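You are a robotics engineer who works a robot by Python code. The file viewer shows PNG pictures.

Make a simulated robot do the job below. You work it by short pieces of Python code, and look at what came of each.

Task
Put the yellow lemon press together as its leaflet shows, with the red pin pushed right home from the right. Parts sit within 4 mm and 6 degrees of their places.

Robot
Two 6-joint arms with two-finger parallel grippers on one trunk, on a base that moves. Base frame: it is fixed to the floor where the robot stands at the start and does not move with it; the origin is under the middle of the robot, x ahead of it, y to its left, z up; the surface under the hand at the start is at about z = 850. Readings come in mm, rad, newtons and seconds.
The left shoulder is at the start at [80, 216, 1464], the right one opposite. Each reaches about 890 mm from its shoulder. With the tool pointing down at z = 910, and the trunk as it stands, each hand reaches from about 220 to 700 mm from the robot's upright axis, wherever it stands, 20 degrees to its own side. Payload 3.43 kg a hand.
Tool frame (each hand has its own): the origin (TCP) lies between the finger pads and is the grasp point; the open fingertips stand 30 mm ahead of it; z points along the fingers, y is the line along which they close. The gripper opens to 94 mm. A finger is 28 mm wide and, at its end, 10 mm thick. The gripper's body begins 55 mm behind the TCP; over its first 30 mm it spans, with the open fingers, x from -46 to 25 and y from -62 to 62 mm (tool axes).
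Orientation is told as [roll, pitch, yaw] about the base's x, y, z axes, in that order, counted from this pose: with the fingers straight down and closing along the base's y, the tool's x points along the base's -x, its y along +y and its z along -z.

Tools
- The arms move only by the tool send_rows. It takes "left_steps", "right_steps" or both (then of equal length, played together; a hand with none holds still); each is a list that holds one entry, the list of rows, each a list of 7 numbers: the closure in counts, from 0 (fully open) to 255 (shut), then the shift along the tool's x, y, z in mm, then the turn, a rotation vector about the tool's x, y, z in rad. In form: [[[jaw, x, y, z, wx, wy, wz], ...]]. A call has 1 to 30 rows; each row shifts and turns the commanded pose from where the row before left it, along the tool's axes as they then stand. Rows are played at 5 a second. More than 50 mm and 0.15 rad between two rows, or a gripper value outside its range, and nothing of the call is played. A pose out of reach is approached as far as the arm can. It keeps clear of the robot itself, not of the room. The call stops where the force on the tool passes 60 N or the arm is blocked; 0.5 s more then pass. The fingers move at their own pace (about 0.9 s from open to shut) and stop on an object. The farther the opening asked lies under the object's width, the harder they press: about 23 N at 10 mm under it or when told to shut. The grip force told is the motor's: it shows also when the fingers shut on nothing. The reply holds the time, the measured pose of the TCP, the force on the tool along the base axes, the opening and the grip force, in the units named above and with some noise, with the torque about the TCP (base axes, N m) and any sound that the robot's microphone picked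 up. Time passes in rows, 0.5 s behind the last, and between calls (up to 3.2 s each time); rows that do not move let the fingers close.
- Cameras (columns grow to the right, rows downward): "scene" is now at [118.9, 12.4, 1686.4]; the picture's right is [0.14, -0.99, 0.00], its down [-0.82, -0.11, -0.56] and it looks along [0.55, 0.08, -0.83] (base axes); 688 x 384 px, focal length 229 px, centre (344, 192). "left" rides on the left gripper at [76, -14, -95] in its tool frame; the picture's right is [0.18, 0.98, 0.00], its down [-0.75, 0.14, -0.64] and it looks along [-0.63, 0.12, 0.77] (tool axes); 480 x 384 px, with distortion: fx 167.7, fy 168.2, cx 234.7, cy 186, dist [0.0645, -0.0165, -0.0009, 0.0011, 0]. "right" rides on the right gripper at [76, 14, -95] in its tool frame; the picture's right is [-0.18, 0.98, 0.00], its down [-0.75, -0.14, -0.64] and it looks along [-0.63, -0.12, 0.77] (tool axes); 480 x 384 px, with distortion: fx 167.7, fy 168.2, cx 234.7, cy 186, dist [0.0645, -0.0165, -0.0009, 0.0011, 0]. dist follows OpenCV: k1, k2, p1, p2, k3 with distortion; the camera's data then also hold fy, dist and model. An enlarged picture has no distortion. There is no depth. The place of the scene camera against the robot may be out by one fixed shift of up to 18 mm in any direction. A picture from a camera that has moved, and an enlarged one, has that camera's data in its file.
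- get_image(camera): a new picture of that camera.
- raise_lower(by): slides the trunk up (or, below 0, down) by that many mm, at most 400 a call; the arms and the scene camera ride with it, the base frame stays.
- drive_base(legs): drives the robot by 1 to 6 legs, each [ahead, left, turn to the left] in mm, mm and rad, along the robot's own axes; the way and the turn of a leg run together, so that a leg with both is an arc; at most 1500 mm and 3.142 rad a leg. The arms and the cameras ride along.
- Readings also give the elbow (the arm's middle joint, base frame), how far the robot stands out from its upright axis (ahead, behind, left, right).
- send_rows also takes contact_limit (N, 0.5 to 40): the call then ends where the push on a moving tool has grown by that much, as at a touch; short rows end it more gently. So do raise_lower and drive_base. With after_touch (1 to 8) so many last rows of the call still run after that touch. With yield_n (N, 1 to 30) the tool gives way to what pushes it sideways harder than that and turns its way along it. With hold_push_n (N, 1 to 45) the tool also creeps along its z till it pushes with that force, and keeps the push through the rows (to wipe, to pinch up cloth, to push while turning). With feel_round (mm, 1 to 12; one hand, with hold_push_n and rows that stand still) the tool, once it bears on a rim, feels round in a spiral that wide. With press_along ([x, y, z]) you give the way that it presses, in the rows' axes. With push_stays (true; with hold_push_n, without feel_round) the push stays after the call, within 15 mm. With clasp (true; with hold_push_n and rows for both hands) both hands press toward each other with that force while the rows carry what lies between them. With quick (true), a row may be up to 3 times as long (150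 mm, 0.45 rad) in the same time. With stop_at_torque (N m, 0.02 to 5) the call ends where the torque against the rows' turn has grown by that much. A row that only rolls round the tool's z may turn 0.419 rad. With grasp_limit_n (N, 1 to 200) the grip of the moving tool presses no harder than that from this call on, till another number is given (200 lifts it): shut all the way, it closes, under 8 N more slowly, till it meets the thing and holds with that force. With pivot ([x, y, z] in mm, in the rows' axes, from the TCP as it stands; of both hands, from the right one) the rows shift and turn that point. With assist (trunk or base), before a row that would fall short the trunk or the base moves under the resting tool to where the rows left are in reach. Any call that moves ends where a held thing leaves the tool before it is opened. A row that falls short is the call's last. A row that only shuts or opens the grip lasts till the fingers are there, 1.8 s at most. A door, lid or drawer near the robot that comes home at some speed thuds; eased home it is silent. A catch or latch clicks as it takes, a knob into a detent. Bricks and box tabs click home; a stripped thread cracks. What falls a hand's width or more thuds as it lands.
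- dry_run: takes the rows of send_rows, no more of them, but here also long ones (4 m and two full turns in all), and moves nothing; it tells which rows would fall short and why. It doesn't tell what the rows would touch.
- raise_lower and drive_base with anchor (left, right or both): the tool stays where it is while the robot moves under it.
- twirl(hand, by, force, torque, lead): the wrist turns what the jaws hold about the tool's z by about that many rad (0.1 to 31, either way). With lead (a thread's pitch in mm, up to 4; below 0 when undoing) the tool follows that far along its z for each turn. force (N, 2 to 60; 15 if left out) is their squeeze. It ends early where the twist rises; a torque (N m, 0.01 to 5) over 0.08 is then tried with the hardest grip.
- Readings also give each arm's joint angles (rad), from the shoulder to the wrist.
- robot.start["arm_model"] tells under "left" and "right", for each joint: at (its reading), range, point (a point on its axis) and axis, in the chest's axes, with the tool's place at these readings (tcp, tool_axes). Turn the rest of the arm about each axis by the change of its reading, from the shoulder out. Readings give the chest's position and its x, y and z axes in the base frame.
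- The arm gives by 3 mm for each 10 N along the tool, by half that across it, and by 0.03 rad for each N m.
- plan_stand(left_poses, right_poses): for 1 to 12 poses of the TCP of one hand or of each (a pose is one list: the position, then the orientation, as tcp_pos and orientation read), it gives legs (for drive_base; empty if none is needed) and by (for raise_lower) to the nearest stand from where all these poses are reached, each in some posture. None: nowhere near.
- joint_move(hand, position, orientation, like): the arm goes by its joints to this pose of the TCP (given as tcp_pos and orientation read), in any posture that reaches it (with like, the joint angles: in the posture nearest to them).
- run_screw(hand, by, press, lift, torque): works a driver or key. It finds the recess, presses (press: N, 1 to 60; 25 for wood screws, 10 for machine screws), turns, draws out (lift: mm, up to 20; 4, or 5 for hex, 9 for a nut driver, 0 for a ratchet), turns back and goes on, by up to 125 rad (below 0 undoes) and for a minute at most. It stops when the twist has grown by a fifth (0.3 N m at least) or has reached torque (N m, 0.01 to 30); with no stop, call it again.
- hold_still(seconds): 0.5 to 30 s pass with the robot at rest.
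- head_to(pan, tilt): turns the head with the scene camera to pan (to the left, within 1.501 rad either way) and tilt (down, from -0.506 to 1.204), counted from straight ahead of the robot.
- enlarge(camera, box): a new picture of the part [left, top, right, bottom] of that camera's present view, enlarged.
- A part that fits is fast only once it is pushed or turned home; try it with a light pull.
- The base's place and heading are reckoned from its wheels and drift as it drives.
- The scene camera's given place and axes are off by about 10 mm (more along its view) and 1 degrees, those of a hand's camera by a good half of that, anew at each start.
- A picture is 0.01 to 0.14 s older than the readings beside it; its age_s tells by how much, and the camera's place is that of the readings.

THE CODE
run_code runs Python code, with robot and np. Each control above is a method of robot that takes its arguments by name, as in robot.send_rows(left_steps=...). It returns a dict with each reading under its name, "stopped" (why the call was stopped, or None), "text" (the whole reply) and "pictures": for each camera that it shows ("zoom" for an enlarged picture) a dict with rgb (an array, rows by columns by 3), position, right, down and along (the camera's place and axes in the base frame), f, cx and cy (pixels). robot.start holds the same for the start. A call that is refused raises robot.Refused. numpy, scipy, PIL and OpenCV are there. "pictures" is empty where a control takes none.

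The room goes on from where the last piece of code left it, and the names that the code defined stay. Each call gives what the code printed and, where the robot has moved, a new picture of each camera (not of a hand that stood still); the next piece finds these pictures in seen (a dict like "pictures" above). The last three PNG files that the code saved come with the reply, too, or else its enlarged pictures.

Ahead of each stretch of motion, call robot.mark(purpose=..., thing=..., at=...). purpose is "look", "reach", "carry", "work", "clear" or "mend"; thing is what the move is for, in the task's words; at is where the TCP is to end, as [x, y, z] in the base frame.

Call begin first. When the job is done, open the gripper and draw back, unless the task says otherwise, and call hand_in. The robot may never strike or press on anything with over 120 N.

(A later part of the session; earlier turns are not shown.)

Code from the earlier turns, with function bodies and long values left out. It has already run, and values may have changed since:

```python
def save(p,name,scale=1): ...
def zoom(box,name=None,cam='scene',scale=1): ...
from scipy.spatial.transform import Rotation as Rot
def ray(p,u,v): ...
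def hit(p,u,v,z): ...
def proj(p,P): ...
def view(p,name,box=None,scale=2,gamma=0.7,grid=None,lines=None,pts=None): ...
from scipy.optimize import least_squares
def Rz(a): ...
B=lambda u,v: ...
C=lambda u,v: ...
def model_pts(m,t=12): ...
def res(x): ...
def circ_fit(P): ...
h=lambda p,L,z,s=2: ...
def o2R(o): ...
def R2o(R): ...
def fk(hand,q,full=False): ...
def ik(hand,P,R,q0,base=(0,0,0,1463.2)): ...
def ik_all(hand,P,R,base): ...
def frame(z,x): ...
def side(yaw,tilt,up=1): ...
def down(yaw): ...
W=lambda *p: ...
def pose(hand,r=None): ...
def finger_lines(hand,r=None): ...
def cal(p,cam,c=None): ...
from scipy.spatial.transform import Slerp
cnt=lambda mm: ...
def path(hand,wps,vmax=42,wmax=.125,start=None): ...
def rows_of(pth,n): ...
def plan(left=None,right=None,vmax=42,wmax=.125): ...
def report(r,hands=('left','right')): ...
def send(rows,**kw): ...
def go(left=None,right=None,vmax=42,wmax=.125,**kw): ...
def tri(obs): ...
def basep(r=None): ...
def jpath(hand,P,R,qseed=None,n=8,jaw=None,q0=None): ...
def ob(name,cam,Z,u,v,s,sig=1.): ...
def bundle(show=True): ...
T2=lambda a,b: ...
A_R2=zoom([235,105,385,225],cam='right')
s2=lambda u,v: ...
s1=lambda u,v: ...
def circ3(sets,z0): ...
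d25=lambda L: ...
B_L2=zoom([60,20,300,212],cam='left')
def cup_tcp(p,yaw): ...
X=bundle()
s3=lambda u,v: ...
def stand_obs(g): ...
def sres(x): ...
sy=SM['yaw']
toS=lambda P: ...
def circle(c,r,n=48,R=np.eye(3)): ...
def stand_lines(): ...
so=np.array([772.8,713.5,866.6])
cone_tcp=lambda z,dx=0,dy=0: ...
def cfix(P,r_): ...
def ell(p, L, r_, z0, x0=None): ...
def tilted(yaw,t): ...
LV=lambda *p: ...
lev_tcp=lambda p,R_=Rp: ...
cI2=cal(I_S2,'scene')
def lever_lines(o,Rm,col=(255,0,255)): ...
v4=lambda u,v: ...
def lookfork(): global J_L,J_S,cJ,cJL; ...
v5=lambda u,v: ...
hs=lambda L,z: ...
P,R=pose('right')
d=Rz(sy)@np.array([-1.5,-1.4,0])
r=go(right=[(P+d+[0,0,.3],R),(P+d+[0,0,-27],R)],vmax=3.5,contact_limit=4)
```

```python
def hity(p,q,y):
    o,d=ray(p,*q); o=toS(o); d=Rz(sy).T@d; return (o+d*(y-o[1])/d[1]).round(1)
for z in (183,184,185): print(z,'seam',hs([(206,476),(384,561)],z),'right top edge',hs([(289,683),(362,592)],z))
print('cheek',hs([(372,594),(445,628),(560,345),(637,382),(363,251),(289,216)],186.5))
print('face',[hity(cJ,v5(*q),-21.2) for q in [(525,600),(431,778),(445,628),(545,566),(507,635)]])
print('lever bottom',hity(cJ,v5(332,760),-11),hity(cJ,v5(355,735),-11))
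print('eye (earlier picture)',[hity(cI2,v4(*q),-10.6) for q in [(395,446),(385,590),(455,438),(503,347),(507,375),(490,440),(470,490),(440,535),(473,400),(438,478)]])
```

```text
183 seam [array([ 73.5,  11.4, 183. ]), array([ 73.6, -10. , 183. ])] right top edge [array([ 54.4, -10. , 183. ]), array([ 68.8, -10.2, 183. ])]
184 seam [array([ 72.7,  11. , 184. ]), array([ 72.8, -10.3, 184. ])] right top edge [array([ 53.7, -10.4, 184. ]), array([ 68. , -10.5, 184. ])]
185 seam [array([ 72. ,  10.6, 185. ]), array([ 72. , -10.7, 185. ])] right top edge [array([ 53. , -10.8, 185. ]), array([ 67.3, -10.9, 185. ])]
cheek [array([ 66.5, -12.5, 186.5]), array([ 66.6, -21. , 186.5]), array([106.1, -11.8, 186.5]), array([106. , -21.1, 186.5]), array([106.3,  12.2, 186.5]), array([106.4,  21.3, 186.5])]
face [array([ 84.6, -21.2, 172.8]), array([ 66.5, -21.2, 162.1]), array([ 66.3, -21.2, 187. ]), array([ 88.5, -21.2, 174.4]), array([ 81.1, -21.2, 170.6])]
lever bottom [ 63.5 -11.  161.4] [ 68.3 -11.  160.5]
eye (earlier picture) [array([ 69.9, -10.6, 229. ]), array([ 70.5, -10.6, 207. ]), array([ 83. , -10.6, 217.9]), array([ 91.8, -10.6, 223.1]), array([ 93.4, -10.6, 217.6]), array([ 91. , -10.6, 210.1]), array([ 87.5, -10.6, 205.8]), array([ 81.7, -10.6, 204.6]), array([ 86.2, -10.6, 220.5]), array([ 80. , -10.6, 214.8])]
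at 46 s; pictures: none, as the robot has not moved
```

```python
P,R=pose('right')
robot.mark(purpose='clear',thing='lever of the lemon press',at=(P+[-4,0,32]).tolist())
r=send({'right_steps':[[[cnt(50),0,0,0,0,0,0]]]})
Rpin=down(sy); Ppin=np.array([749.5,539,938.5])
rows=plan(right=[(P+[-4,-3,30],R),(P+[-8,-60,32],tilted(sy,.3)),([748,590,1035],tilted(sy,.15)),(Ppin+[0,0,36],Rpin)],vmax=30)
t=robot.dry_run(**rows)['text']; print(t,len(rows['right_steps'][0]))
if 'every row' in t:
    robot.mark(purpose='reach',thing='red pin',at=Ppin.tolist())
    r=send(rows); r18=r
    K_R=zoom([150,60,310,188],cam='right'); cKR=cal(K_R,'right'); view(cKR,'a.png',scale=2.5,grid=40,lines=finger_lines('right'),pts=[X[k] for k in ('pintop','bFR','bFL','bBR','bBL')])
    K_S=zoom([280,150,430,234]); cK=cal(K_S,'scene'); view(cK,'b.png',box=[130,0,490,384],scale=3,grid=20)
    K_L=zoom([240,105,350,193],cam='left'); cKL=cal(K_L,'left'); view(cKL,'c.png',scale=2.5,grid=40,lines=finger_lines('right'))
```

```text
stopped: None | t 47.2 | chest [233.2, 466.0, 1463.7]
right [755.3, 715.9, 1062.5] [-0.006, -0.296, -0.136] F [-0.5, -0.1, 0.1] T [0.02, 0.03, 0.01] open 49.9 0.1 q [-0.642, 0.599, 0.0, 1.321, -0.269, -1.773, 1.004]
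left_mean force [-0.11, -0.2, 0.13]
right_mean force [0.15, -0.14, -0.95]
right joints allow a turn about the tool's z of [1.92, -4.014]
every row is in reach 10
stopped: None | t 49.6 | chest [233.1, 465.7, 1463.7]
right [749.7, 537.9, 975.8] [0.007, -0.005, -0.141] F [-0.3, 0.5, -0.3] T [0.01, 0.01, -0.02] open 49.9 0.1 q [-0.297, 0.284, 0.0, 1.569, 0.002, -1.843, 0.737]
right joints allow a turn about the tool's z of [2.269, -3.665]
at 50 s; pictures: scene, right, a.png, b.png, c.png
```

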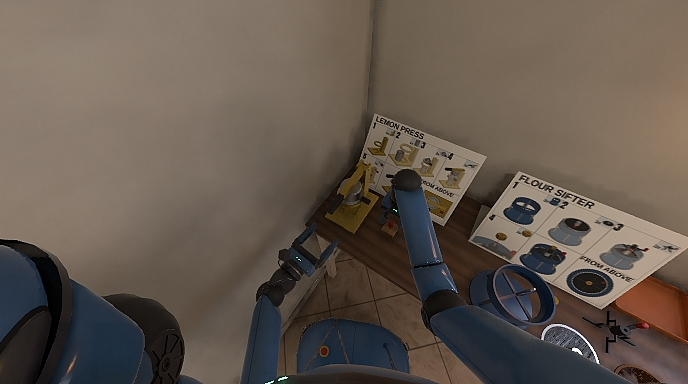

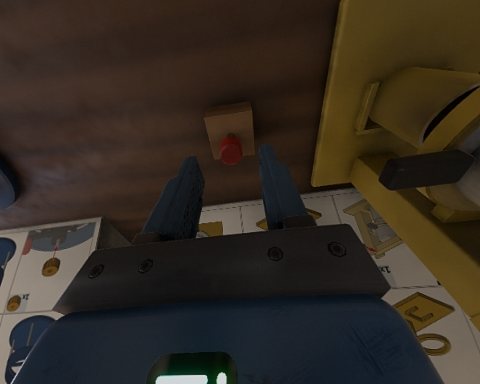

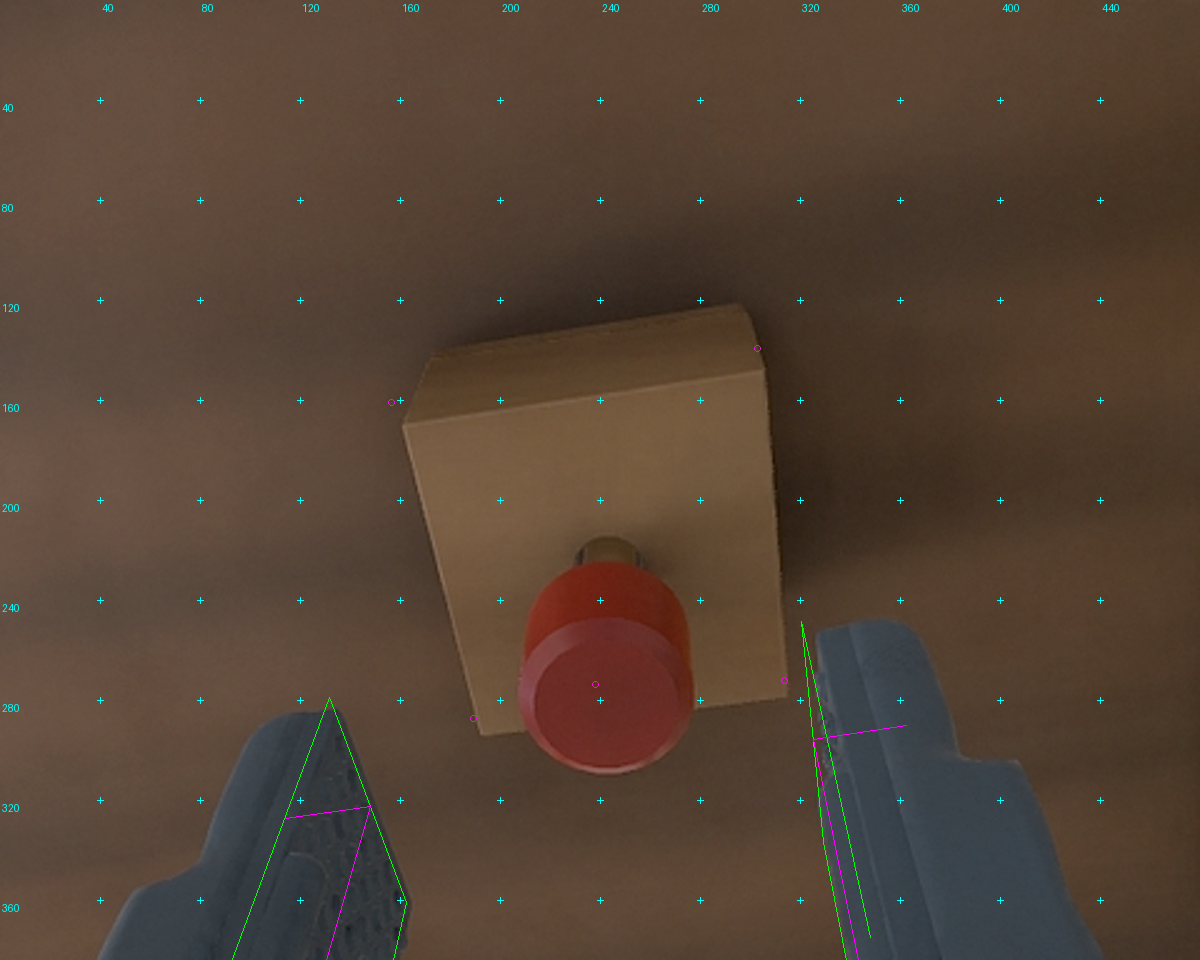

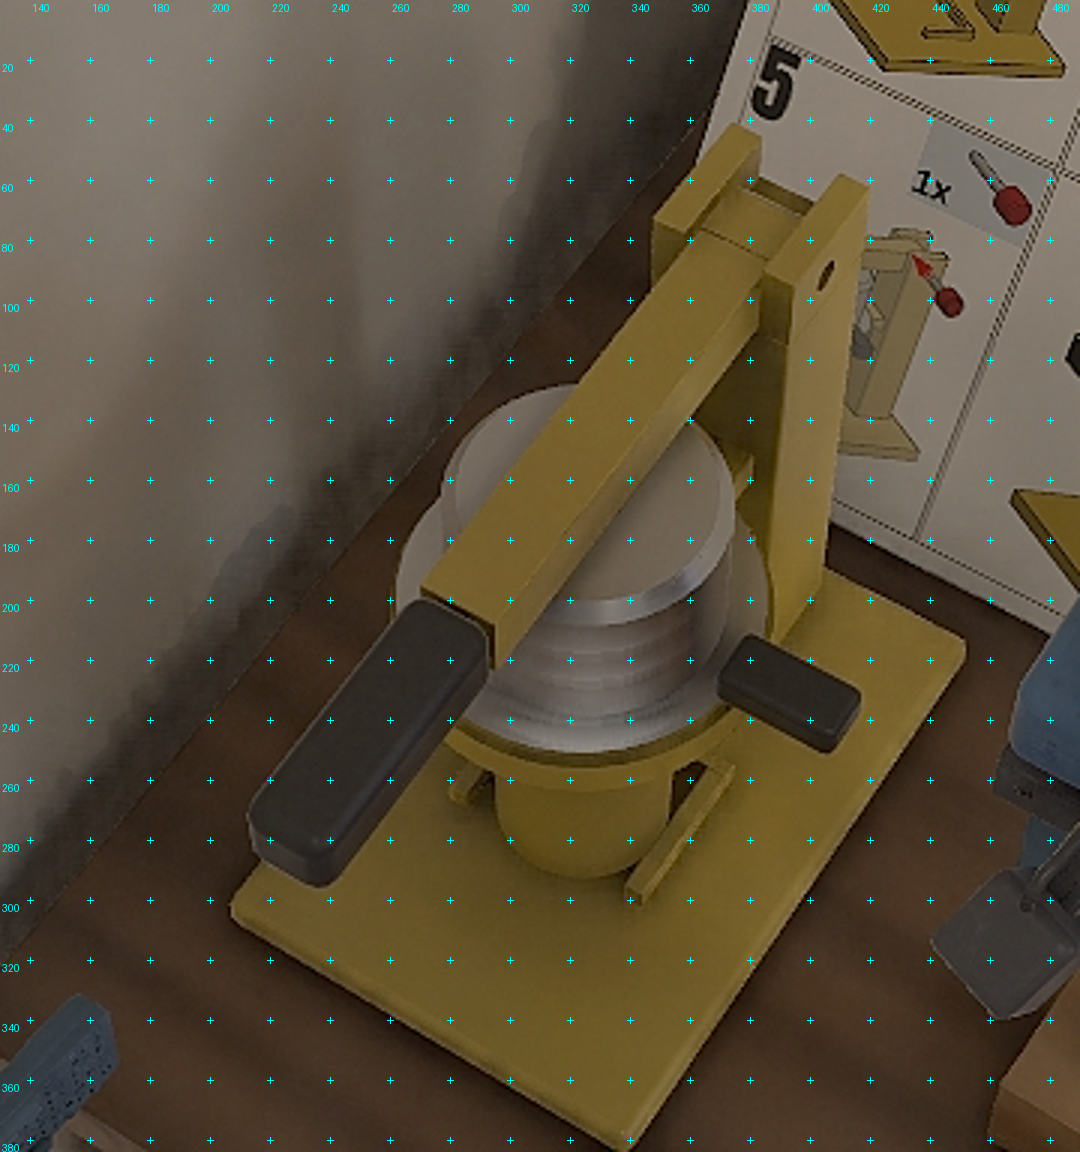

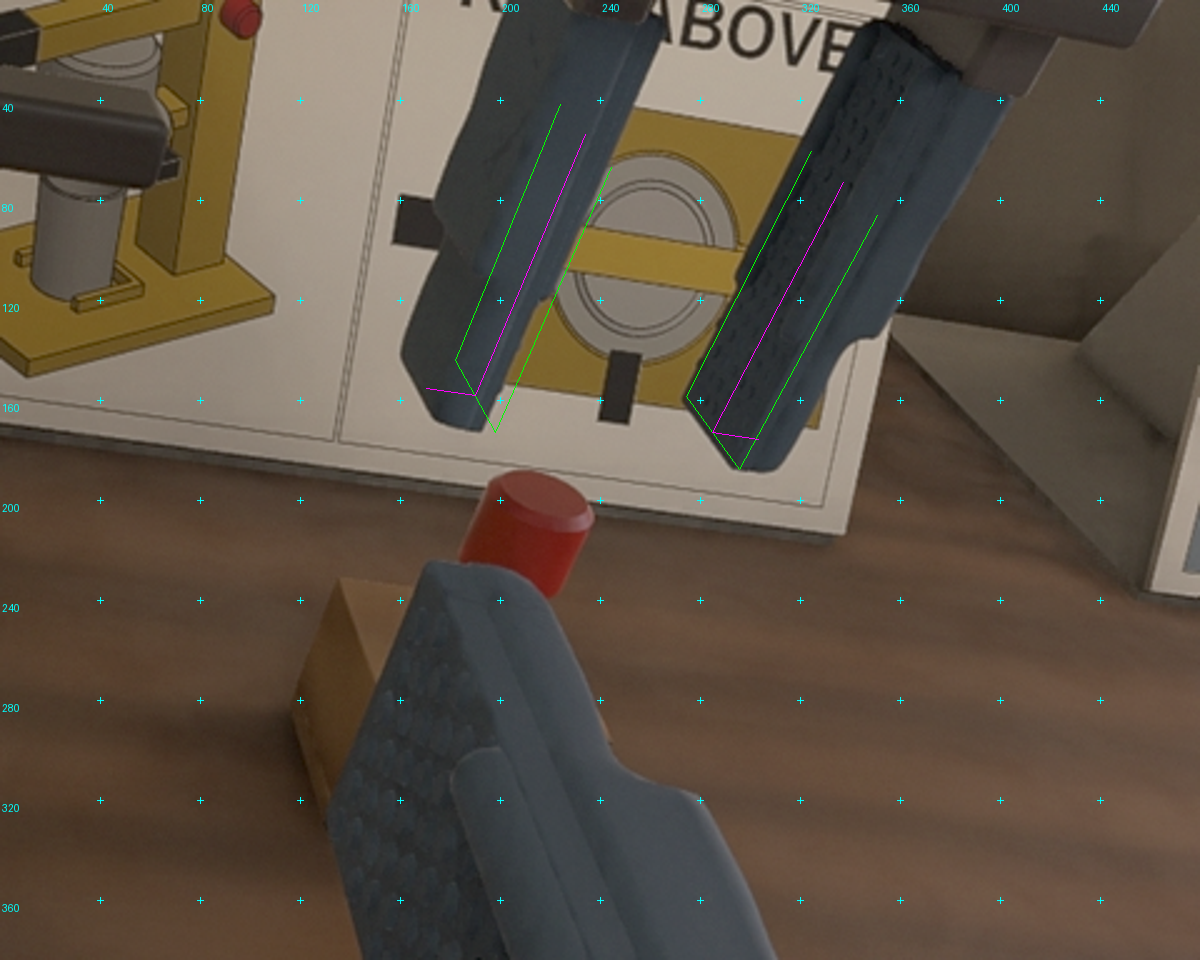

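```python
cR2=cal(A_R2,'right'); cBL=cal(B_L2,'left')
print('pin top',tri([(cKR,(607/2.5,702/2.5)),(cR2,(329/2.5,639/2.5))]),tri([(cKR,(607/2.5,702/2.5)),(cKL,(541/2.5,493/2.5))]))
for z in (887,890): 
    q=np.array([hit(cKR,*q,z) for q in d25([(403,426),(764,369),(788,696),(481,736)])]); print(z,q.mean(0),np.linalg.norm(q-np.roll(q,1,0),axis=1))
print('head r',circ_fit([hit(cKR,*q,926) for q in d25([(519,690),(545,640),(607,617),(670,640),(694,695),(665,752),(607,774),(545,750)])]))
for z in (904,906,908): print(z,circ_fit([hit(cBL,*q,z) for q in d25([(160,402),(190,419),(230,423),(270,416),(295,402),(302,385)])]))
for z in (925,926): print(z,circ_fit([hit(cBL,*q,z) for q in d25([(104,292),(130,316),(190,326),(245,313),(267,290),(240,263)])]))
```

```text
pin top (array([750.627, 539.476, 927.176]), [1.3, 1.3]) (array([752.887, 539.419, 926.127]), [0.3, 0.3])
887 [752.974 539.044 887.   ] [49.358 49.383 49.597 49.489]
890 [751.716 539.503 890.   ] [48.527 48.552 48.762 48.656]
head r (array([752.248, 539.325]), np.float64(10.824376636051296))
904 (array([759.037, 537.029]), np.float64(11.484691399734098))
906 (array([755.663, 537.638]), np.float64(11.268401173601786))
908 (array([752.289, 538.247]), np.float64(11.052110947524625))
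925 (array([750.677, 538.597]), np.float64(10.823725138127328))
926 (array([748.672, 538.958]), np.float64(10.696681703902948))
at 50 s; pictures: none, as the robot has not moved
```

```python
Ppin=np.array([752.7,538.8,941.3])
robot.mark(purpose='reach',thing='red pin',at=Ppin.tolist())
r=go(right=[(Ppin,Rpin,cnt(38))],vmax=12)
if np.linalg.norm(r['right_contact_force'])<3:
    r=send({'right_steps':[[[255,0,0,0,0,0,0]]]}); r19=r
M_R=zoom([170,100,300,204],cam='right'); cMR=cal(M_R,'right'); view(cMR,'a.png',scale=2.5,grid=40,lines=finger_lines('right'))
M_L=zoom([250,120,330,184],cam='left'); view(M_L,'b.png',scale=2)
M_S=zoom([350,195,440,250]); view(M_S,'c.png',scale=1.7)
```

```text
stopped: None | t 50.8 | chest [233.3, 466.0, 1463.7]
right [752.3, 540.0, 939.4] [-0.005, 0.0, -0.141] F [-0.9, -0.2, -0.4] T [0.01, -0.02, -0.03] open 37.6 0.0 q [-0.298, 0.29, 0.0, 1.454, -0.003, -1.747, 0.738]
right joints allow a turn about the tool's z of [2.269, -3.665]
stopped: None | t 51.4 | chest [233.2, 465.9, 1463.7]
right [751.8, 540.1, 939.4] [-0.003, 0.0, -0.141] F [-0.2, 0.1, -0.5] T [-0.01, -0.02, 0.01] open 20.9 23.0 q [-0.298, 0.286, 0.0, 1.457, -0.003, -1.747, 0.738]
left_mean force [-0.34, 0.3, -0.22]
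right_mean force [0.3, -0.39, -0.01]
right joints allow a turn about the tool's z of [2.269, -3.665]
at 51 s; pictures: scene, right, a.png, b.png, c.png
```

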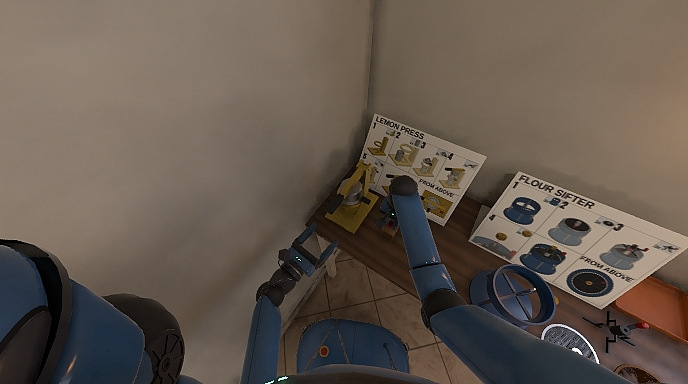

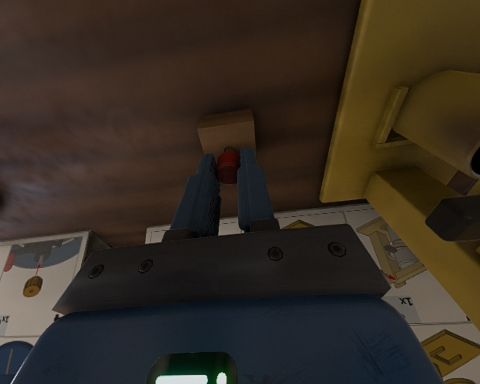

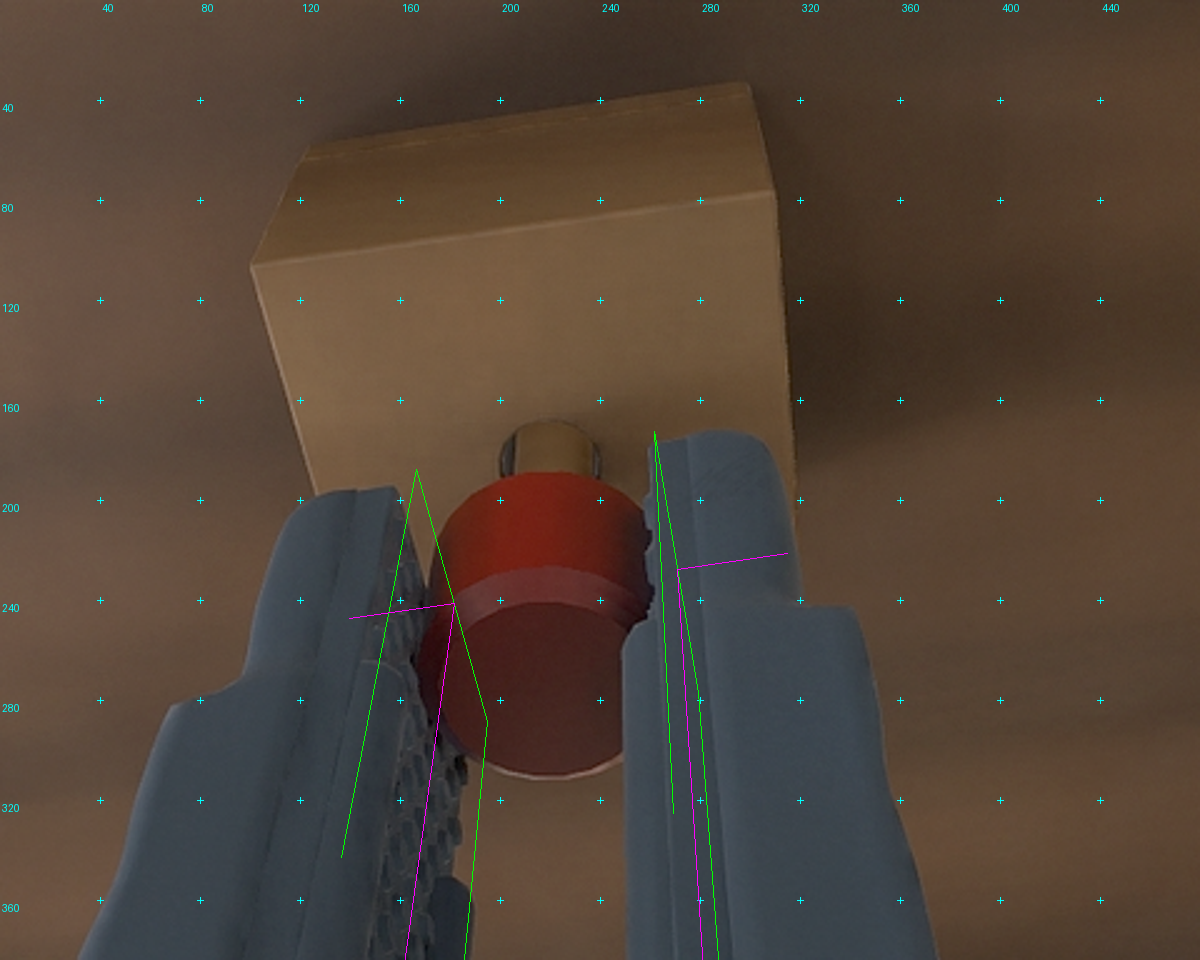

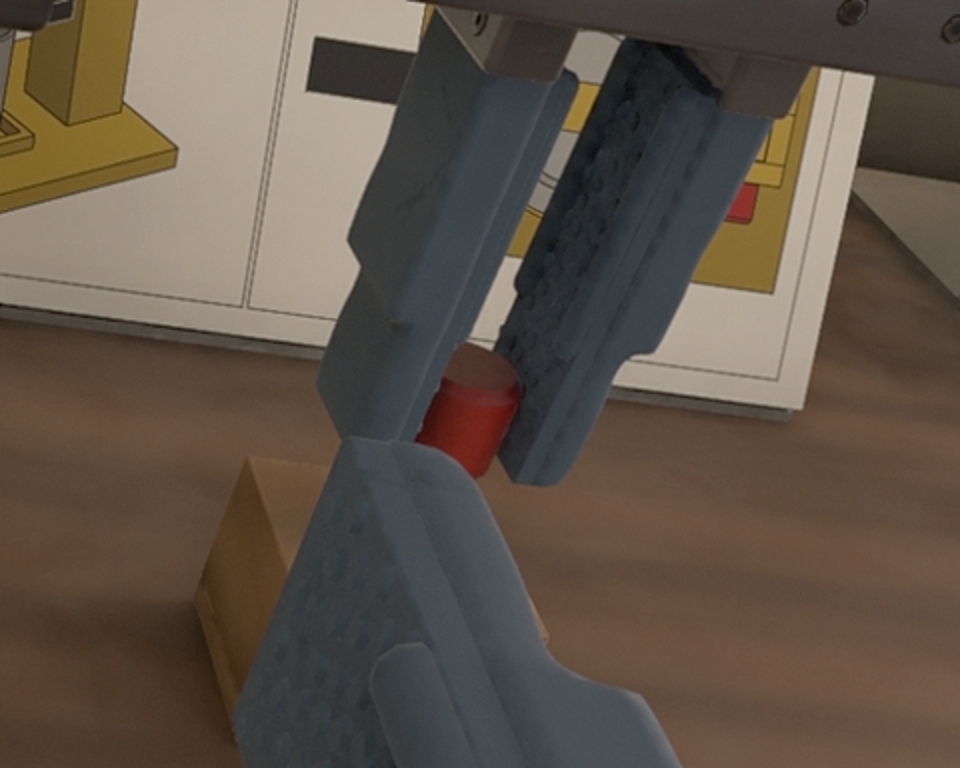

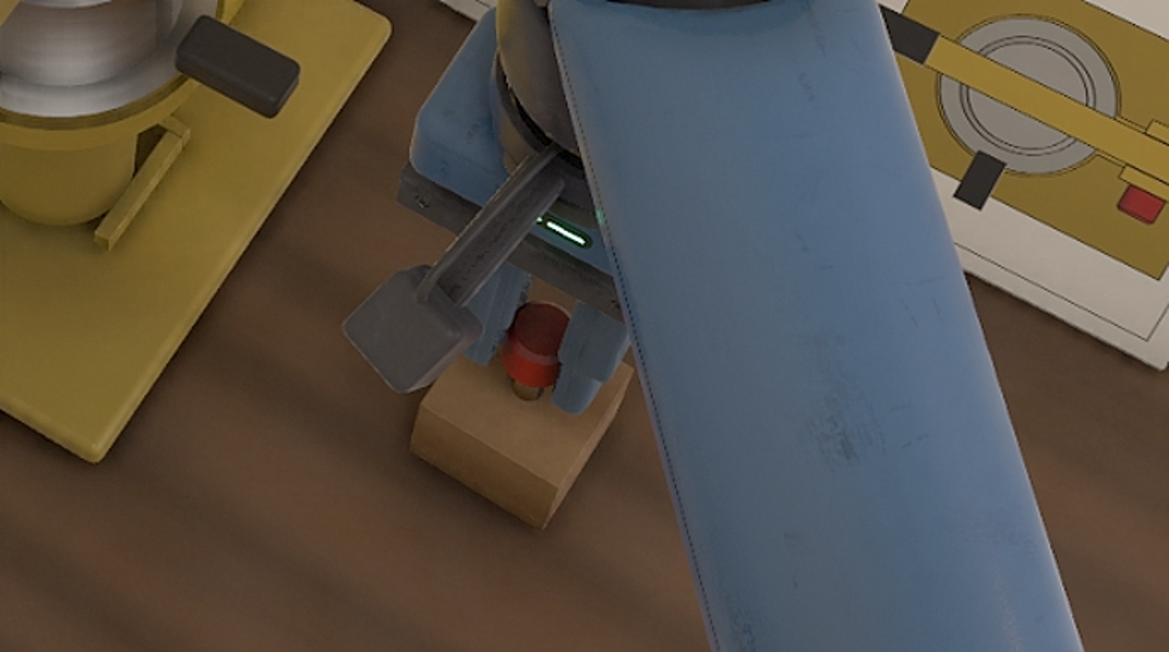

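```python
P,R=pose('right'); Rin=frame(Rz(sy)[:,1],-Rz(sy)[:,0])
Rmid=Slerp([0,1],Rot.from_matrix([R,Rin]))(.6).as_matrix()
rows=plan(right=[(P+[0,0,22],R),(P+[0,0,46],R),(W(52,-158,160),Rmid),(W(87,-119,172.5),Rin)],vmax=22,wmax=.13)
t=robot.dry_run(**rows)['text']; print(t,len(rows['right_steps'][0]))
print(ik('right',W(87,-48,172.5),Rin,[-.2,.5,0,1,1.5,-1,0],basep()))
if 'every row' in t:
    robot.mark(purpose='carry',thing='red pin',at=W(87,-119,172.5).tolist())
    r=send(rows); r20=r
def lookpin():
    global N_R,N_S,N_L,cNR,cNS,cNL
    N_R=zoom([180,95,280,175],cam='right'); cNR=cal(N_R,'right'); view(cNR,'a.png',scale=2.5,grid=40)
    N_S=zoom([340,150,420,194]); cNS=cal(N_S,'scene'); view(cNS,'b.png',box=[160,60,480,320],scale=4,grid=20)
    N_L=zoom([195,40,295,120],cam='left'); cNL=cal(N_L,'left'); view(cNL,'c.png',scale=2.5,grid=40)
lookpin()
```

```text
every row is in reach 15
(array([-0.057,  0.414,  0.   ,  0.928,  1.693, -1.088, -0.258]), np.float64(4.212947735334155e-13))
stopped: None | t 54.8 | chest [233.4, 466.0, 1463.7]
right [842.2, 582.5, 1039.2] [1.573, 0.002, -0.142] F [-0.4, -0.4, -0.2] T [0.0, 0.03, 0.0] open 20.9 23.1 q [0.084, 0.302, 0.0, 1.1, 1.635, -1.218, -0.178]
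right joints allow a turn about the tool's z of [3.142, -2.793]
at 55 s; pictures: scene, right, a.png, b.png, c.png
```

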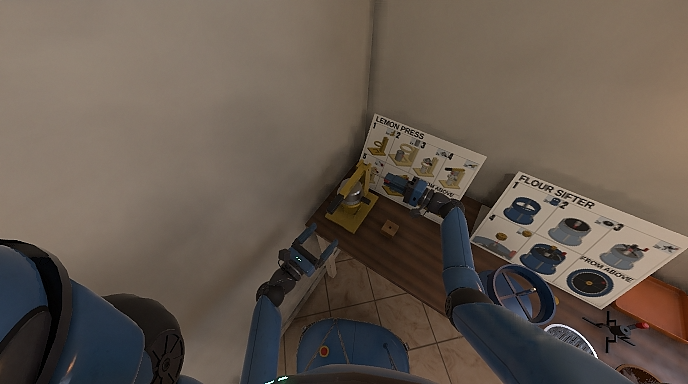

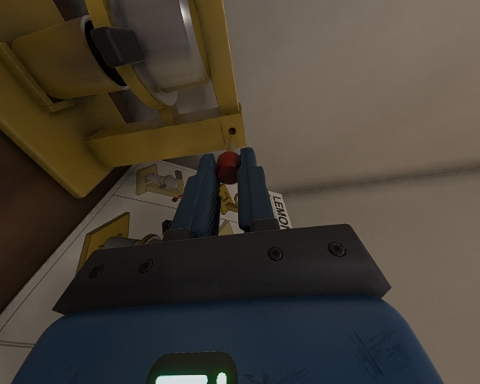

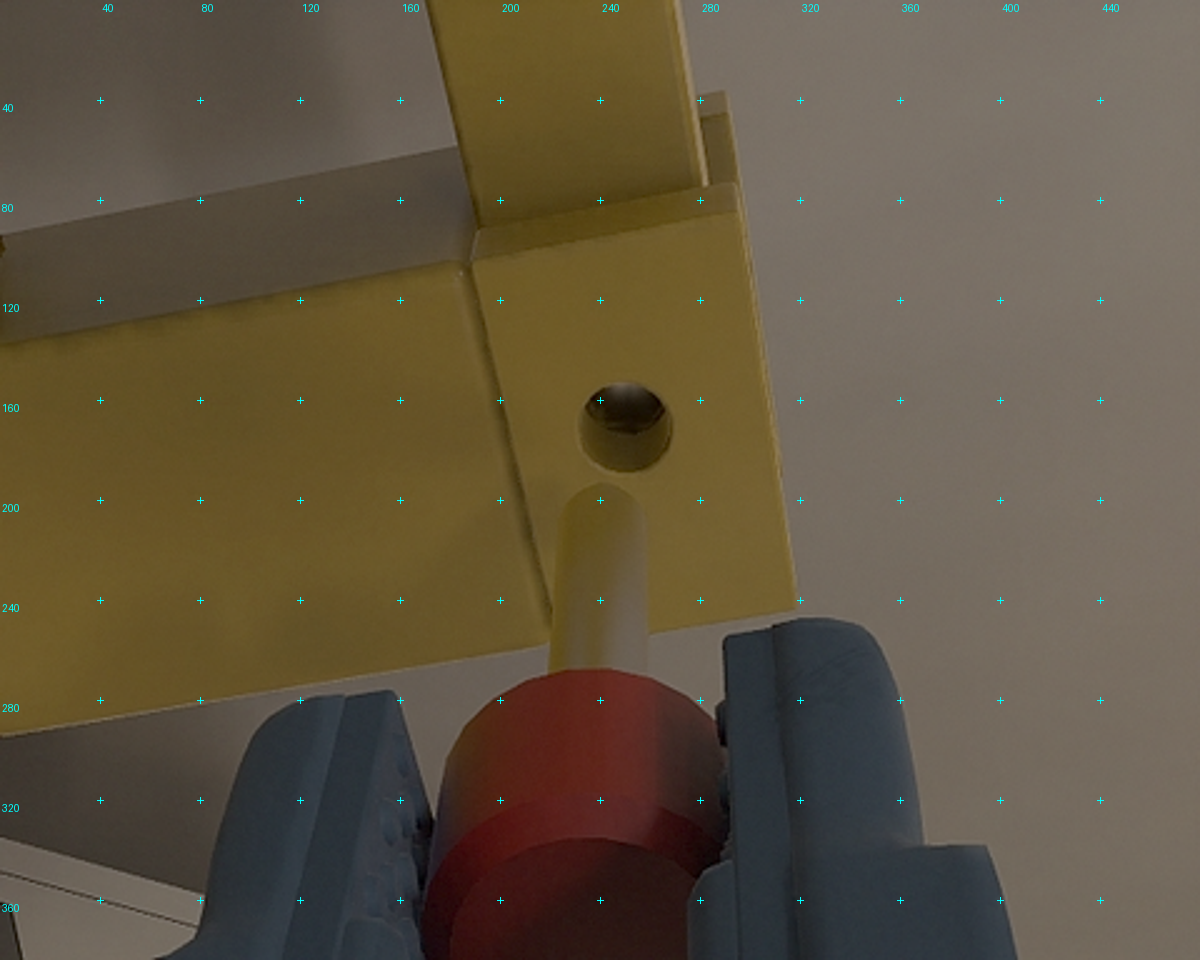

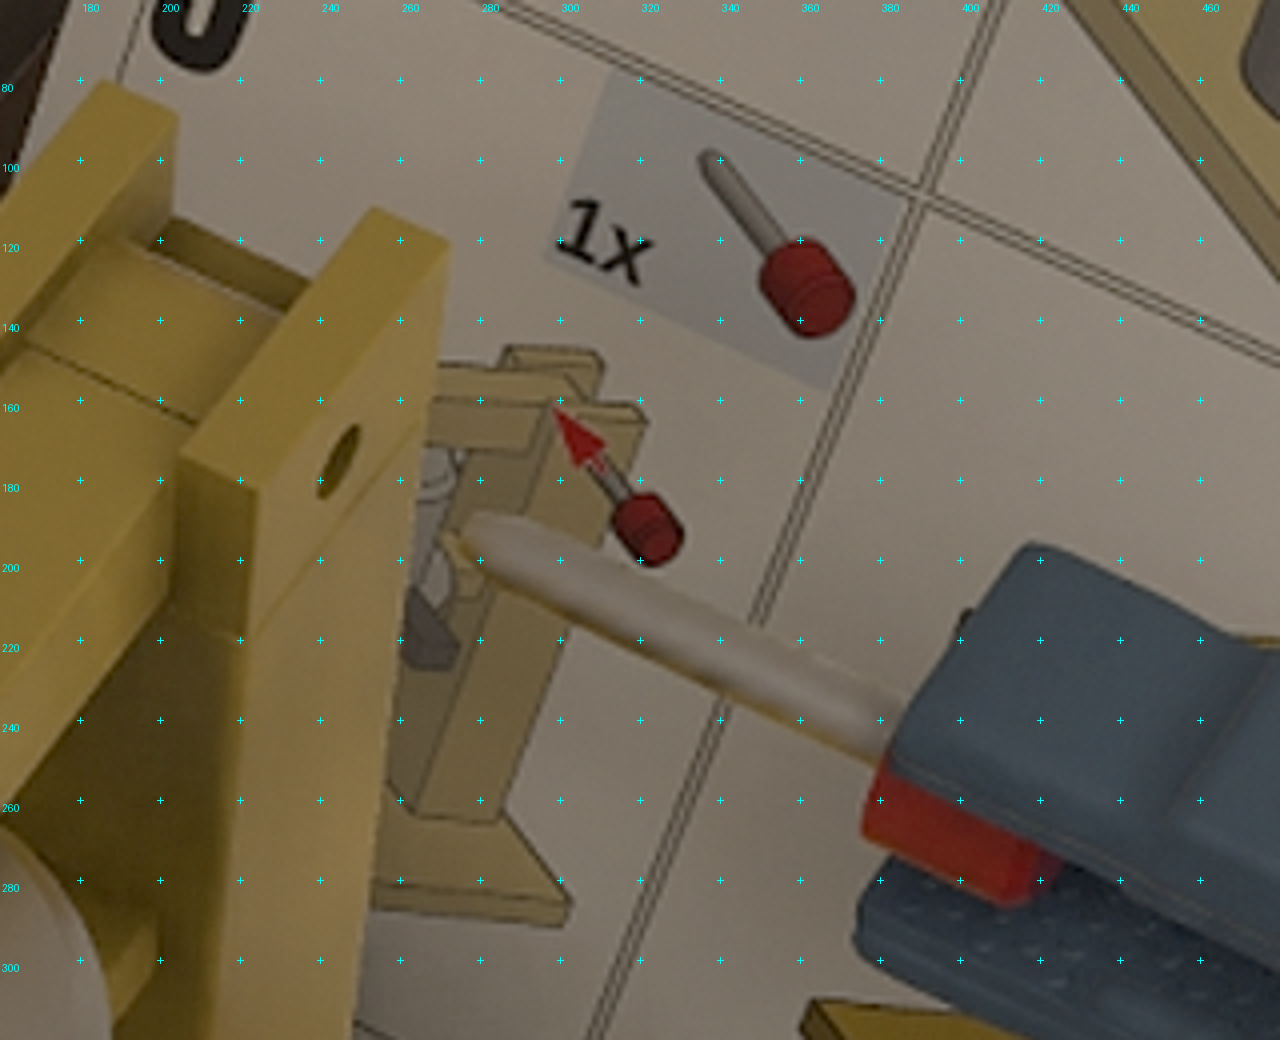

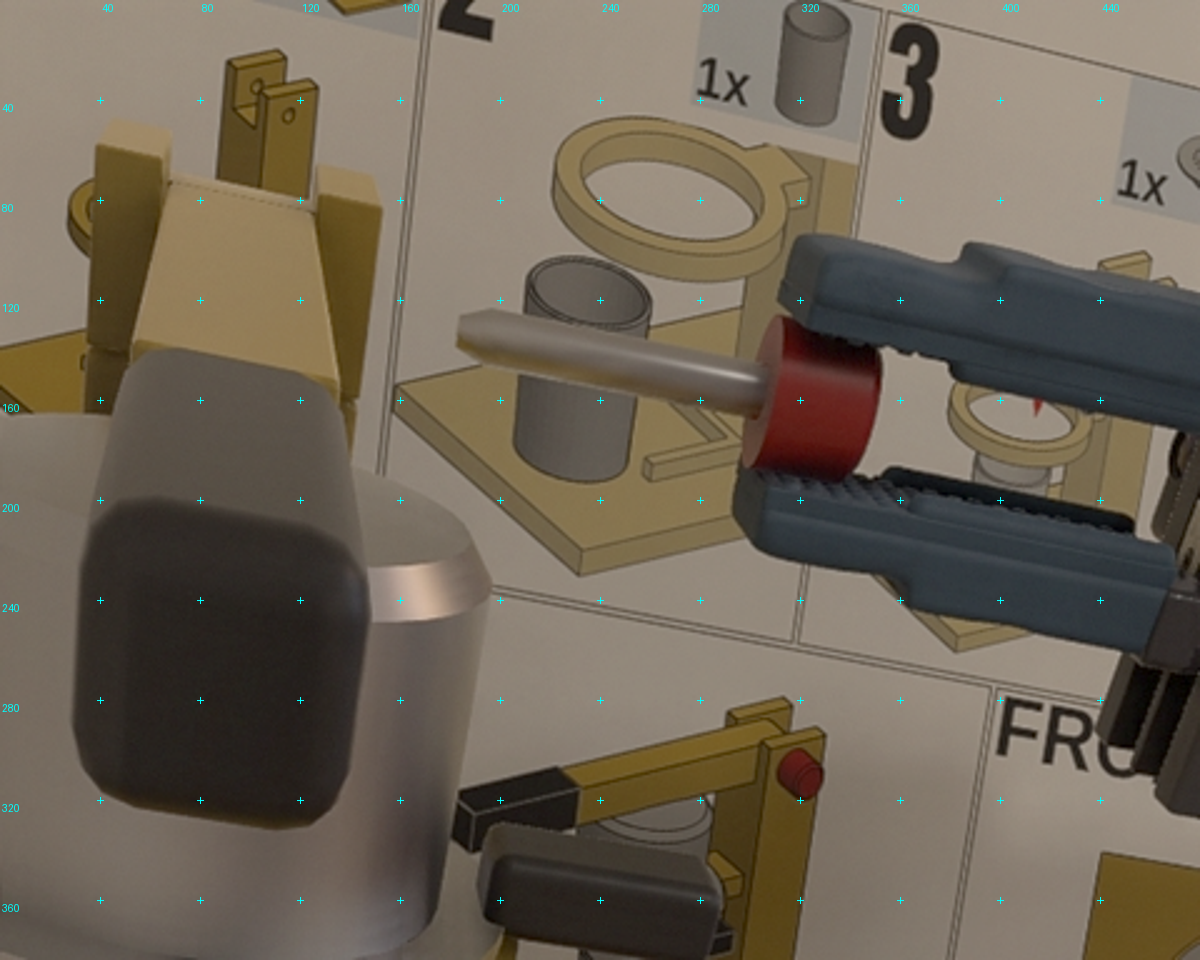

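```python
v6=lambda u,v:np.array((160+u/4,60+v/4)); q25=lambda u,v:np.array((u/2.5,v/2.5))
REF=[W(66.5,-21.2,186.8),W(106.2,-21.2,186.8),W(66.5,-21.2,161.6),W(84.7,-21.2,172.8)]
def local(p,uv,ref=None):
    ref=ref or REF[:len(uv)]
    f=lambda c:np.r_[(proj(cal(p,None,c),ref)-np.array(uv)).ravel(),c[:3]/3,c[3:]/.006]
    s=least_squares(f,np.zeros(6),x_scale=[1,1,1,.003,.003,.003]); print(' local',s.x,s.fun[:2*len(uv)].round(1)); return cal(p,None,s.x)
lS=local(cNS,[v6(258,488),v6(450,243),v6(244,638),v6(339,461)])
lL=local(cNL,[q25(383,207),q25(374,174),q25(358,402)])
lR=local(cNR,[q25(737,210),q25(797,608),q25(468,262),q25(626,427)])
for o_ in ([(lS,v6(470,528)),(lL,q25(460,331))],[(lS,v6(470,528)),(lR,q25(603,510))],[(lS,v6(470,528)),(lL,q25(460,331)),(lR,q25(603,510))]):
    p_,e=tri(o_); print('tip',toS(p_),e)
def plane(p,a,b): return np.cross(ray(p,*a)[1],ray(p,*b)[1])
d=np.cross(plane(lS,v6(470,528),v6(888,731)),plane(lL,q25(460,331),q25(763,390))); d=Rz(sy).T@d; print('dir',d/d[1])
P,R=pose('right'); print(toS(P),Rz(sy).T@R[:,2])
def hitx(p,q,x):
    o,d=ray(p,*q); o=toS(o); d=Rz(sy).T@d; return (o+d*(x-o[0])/d[0]).round(1)
print('head underside',hitx(lL,q25(763,390),85),'hole dia',hity(lR,q25(579,427),-21.2)-hity(lR,q25(673,427),-21.2),'pin dia',hitx(lL,q25(604,331),85)-hitx(lL,q25(598,385),85))
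```

```text
local [-0.042  0.193 -0.959 -0.     0.    -0.001] [ 0.1  0.   0.3 -0.7 -0.2  0.9 -0.2 -0.2]
 local [ 1.235  0.529  0.735 -0.002  0.002  0.001] [-0.   0.1 -0.   0.1  0.1 -0.1]
 local [-1.104 -0.819 -3.203  0.002 -0.001 -0.   ] [ 0.6 -0.1  0.2 -0.5 -0.2 -0.5 -0.6  1.1]
tip [ 85.384 -36.923 171.097] [0.2, 0.2]
tip [ 85.681 -36.647 170.827] [0.0, 0.0]
tip [ 85.538 -36.917 170.961] [0.2, 0.2, 0.1]
dir [ 0.018  1.    -0.019]
[  87.047 -120.001  172.6  ] [0.002 1.    0.002]
head underside [ 85.  -88.5 171.9] hole dia [-1.6  0.  -9. ] pin dia [0.  0.7 7.5]
at 55 s; pictures: none, as the robot has not moved
```

```python
P,R=pose('right'); tipW=W(85.5,-36.9,171.0); tip_t=R.T@(tipW-P)
dR=Rot.from_rotvec(Rz(sy)@np.cross([.014,1,-.016],[0,1,0])).as_matrix(); R2=dR@R
robot.mark(purpose='work',thing='red pin',at=(W(84.7,30.5,172.8)-R2@tip_t).tolist())
r=go(right=[(W(84.7,-24.5,172.8)-R2@tip_t,R2)],vmax=5); r21=r
lookpin()
```

```text
stopped: None | t 55.8 | chest [233.3, 465.9, 1463.7]
right [844.7, 595.9, 1039.3] [1.583, -0.001, -0.128] F [0.5, -0.3, -0.9] T [-0.01, 0.01, 0.03] open 20.9 23.1 q [0.059, 0.332, 0.0, 1.051, 1.656, -1.211, -0.208]
right joints allow a turn about the tool's z of [3.142, -2.793]
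at 56 s; pictures: scene, right, a.png, b.png, c.png
```

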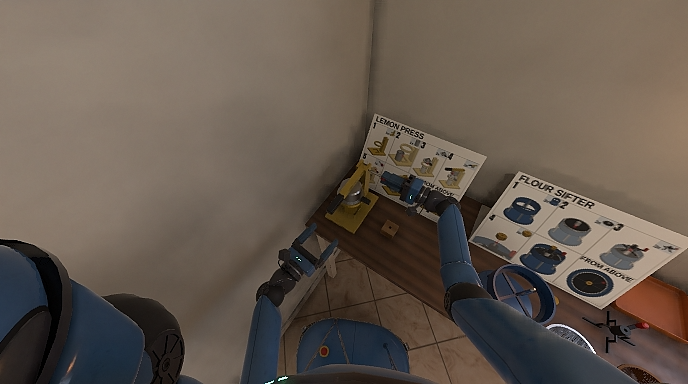

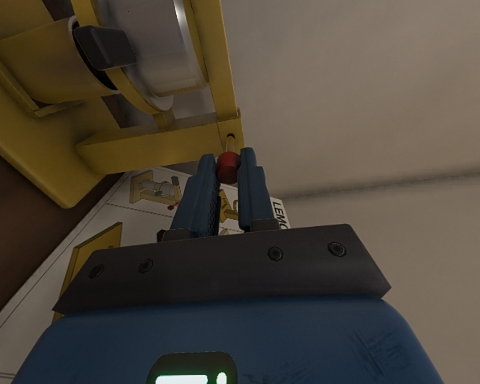

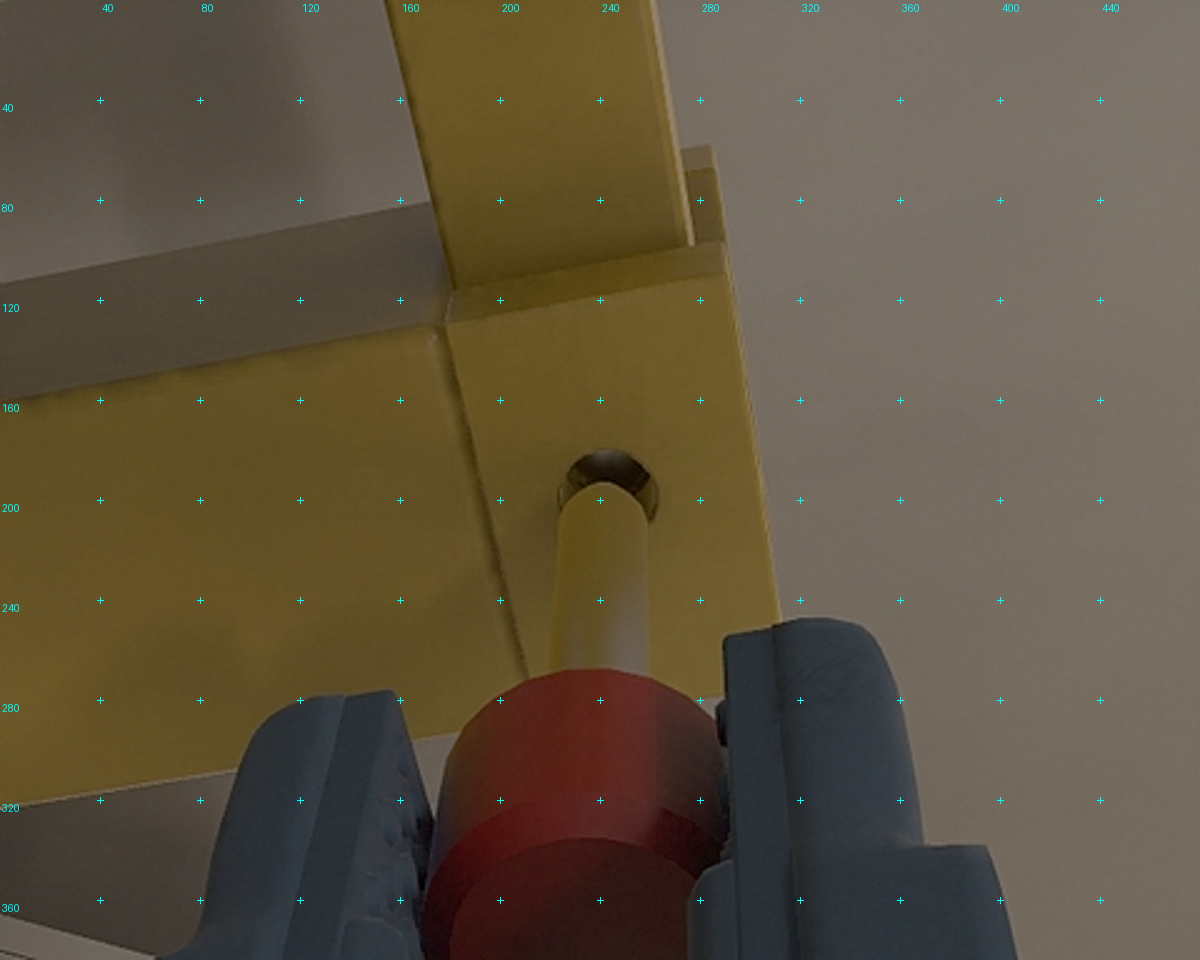

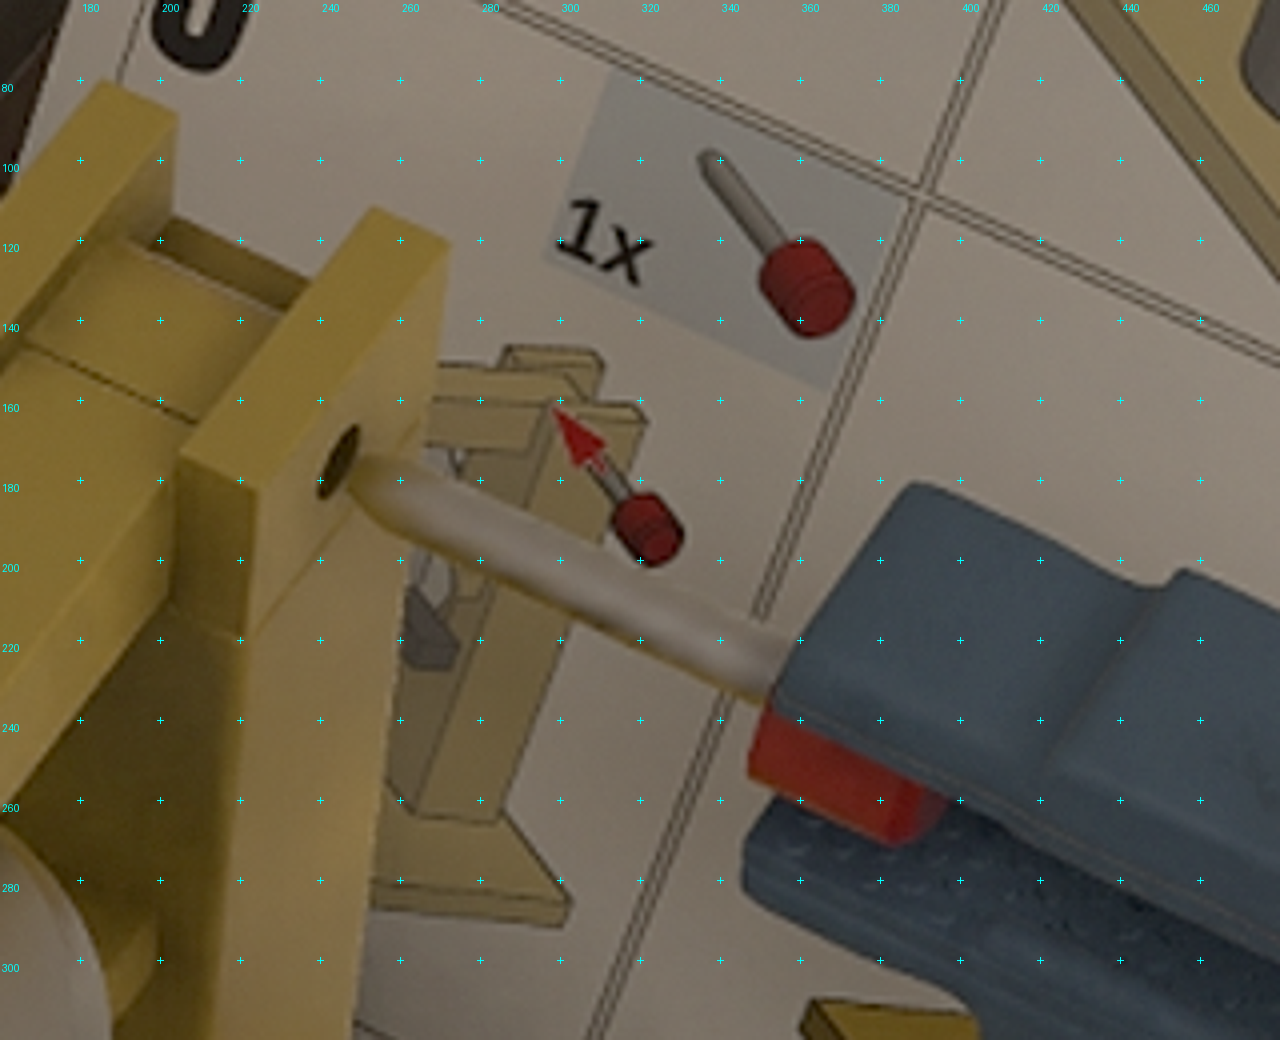

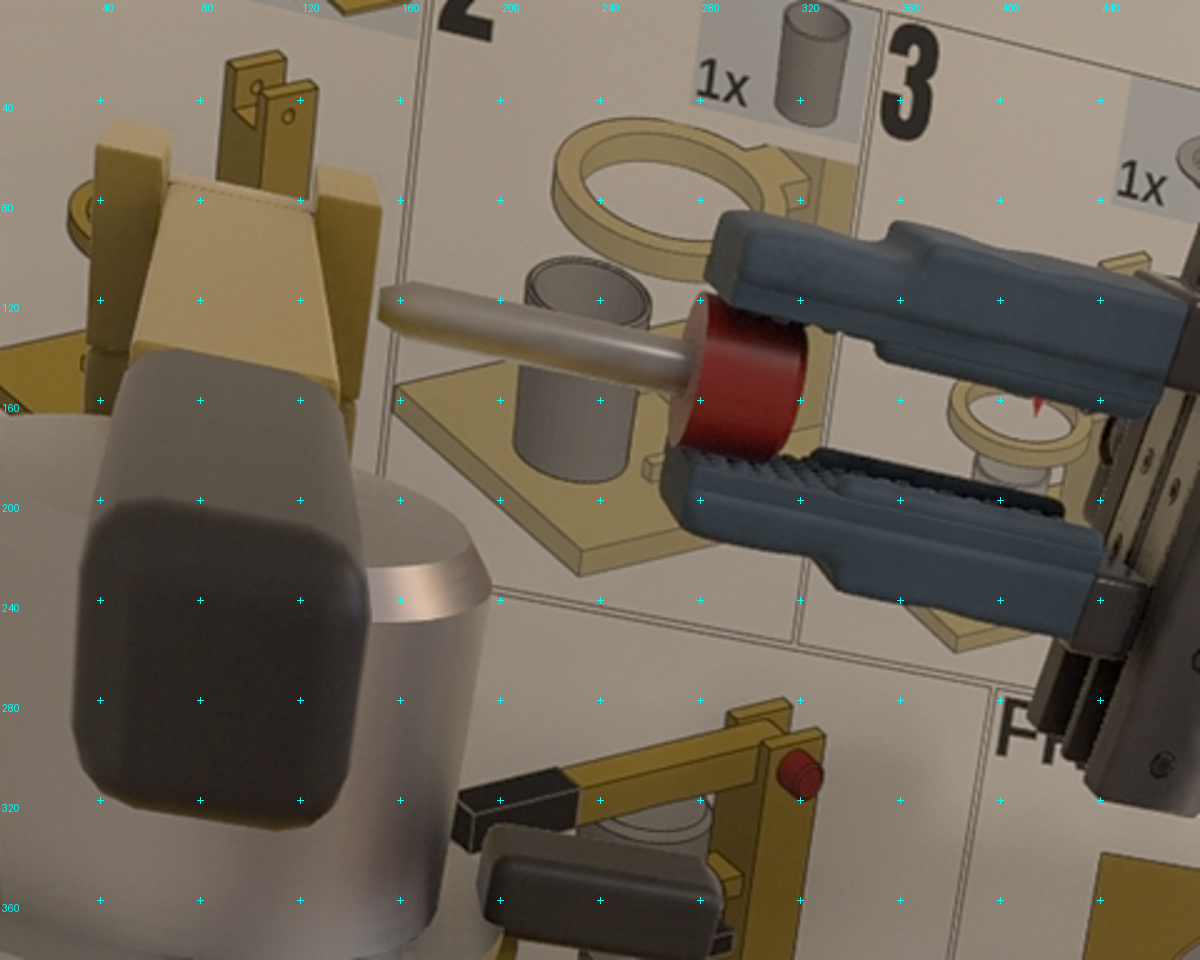

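```python
p_,e=tri([(lS,v6(357,472)),(lL,q25(381,304))]); print('tip',toS(p_),e)
P,R=pose('right'); Y=Rz(sy)[:,1]; Pstart=P.copy()
r=go(right=[(P+4*Y+[0,0,.3],R),(P+56*Y+[0,0,.3],R)],vmax=4.2,contact_limit=4); r22=r
print(Rz(sy).T@(pose('right')[0]-Pstart)); print([l for l in r['text'].split('\n') if 'sound' in l or 'hear' in l or 'click' in l])
lookpin()
```

```text
tip [ 84.53  -23.697 172.517] [0.1, 0.1]
stopped: stopped in row 15 (right hand): the force on the tool changed by as much as was asked; the commanded pose now lies on the row's line, as far along as the tool got | t 59.5 | chest [233.2, 465.9, 1463.7]
right [852.3, 649.7, 1038.8] [1.583, -0.001, -0.128] F [-0.5, -0.2, -0.1] T [0.0, -0.04, 0.01] open 20.9 23.4 q [-0.045, 0.415, 0.0, 0.922, 1.702, -1.115, -0.267]
right joints allow a turn about the tool's z of [3.142, -2.618]
stopped in row 15 (right hand) the force on the tool changed by as much as was asked; the commanded pose now lies on the row's line, as far along as the tool got
[-0.003 54.334 -0.5  ]
[]
at 59 s; pictures: scene, right, a.png, b.png, c.png
```

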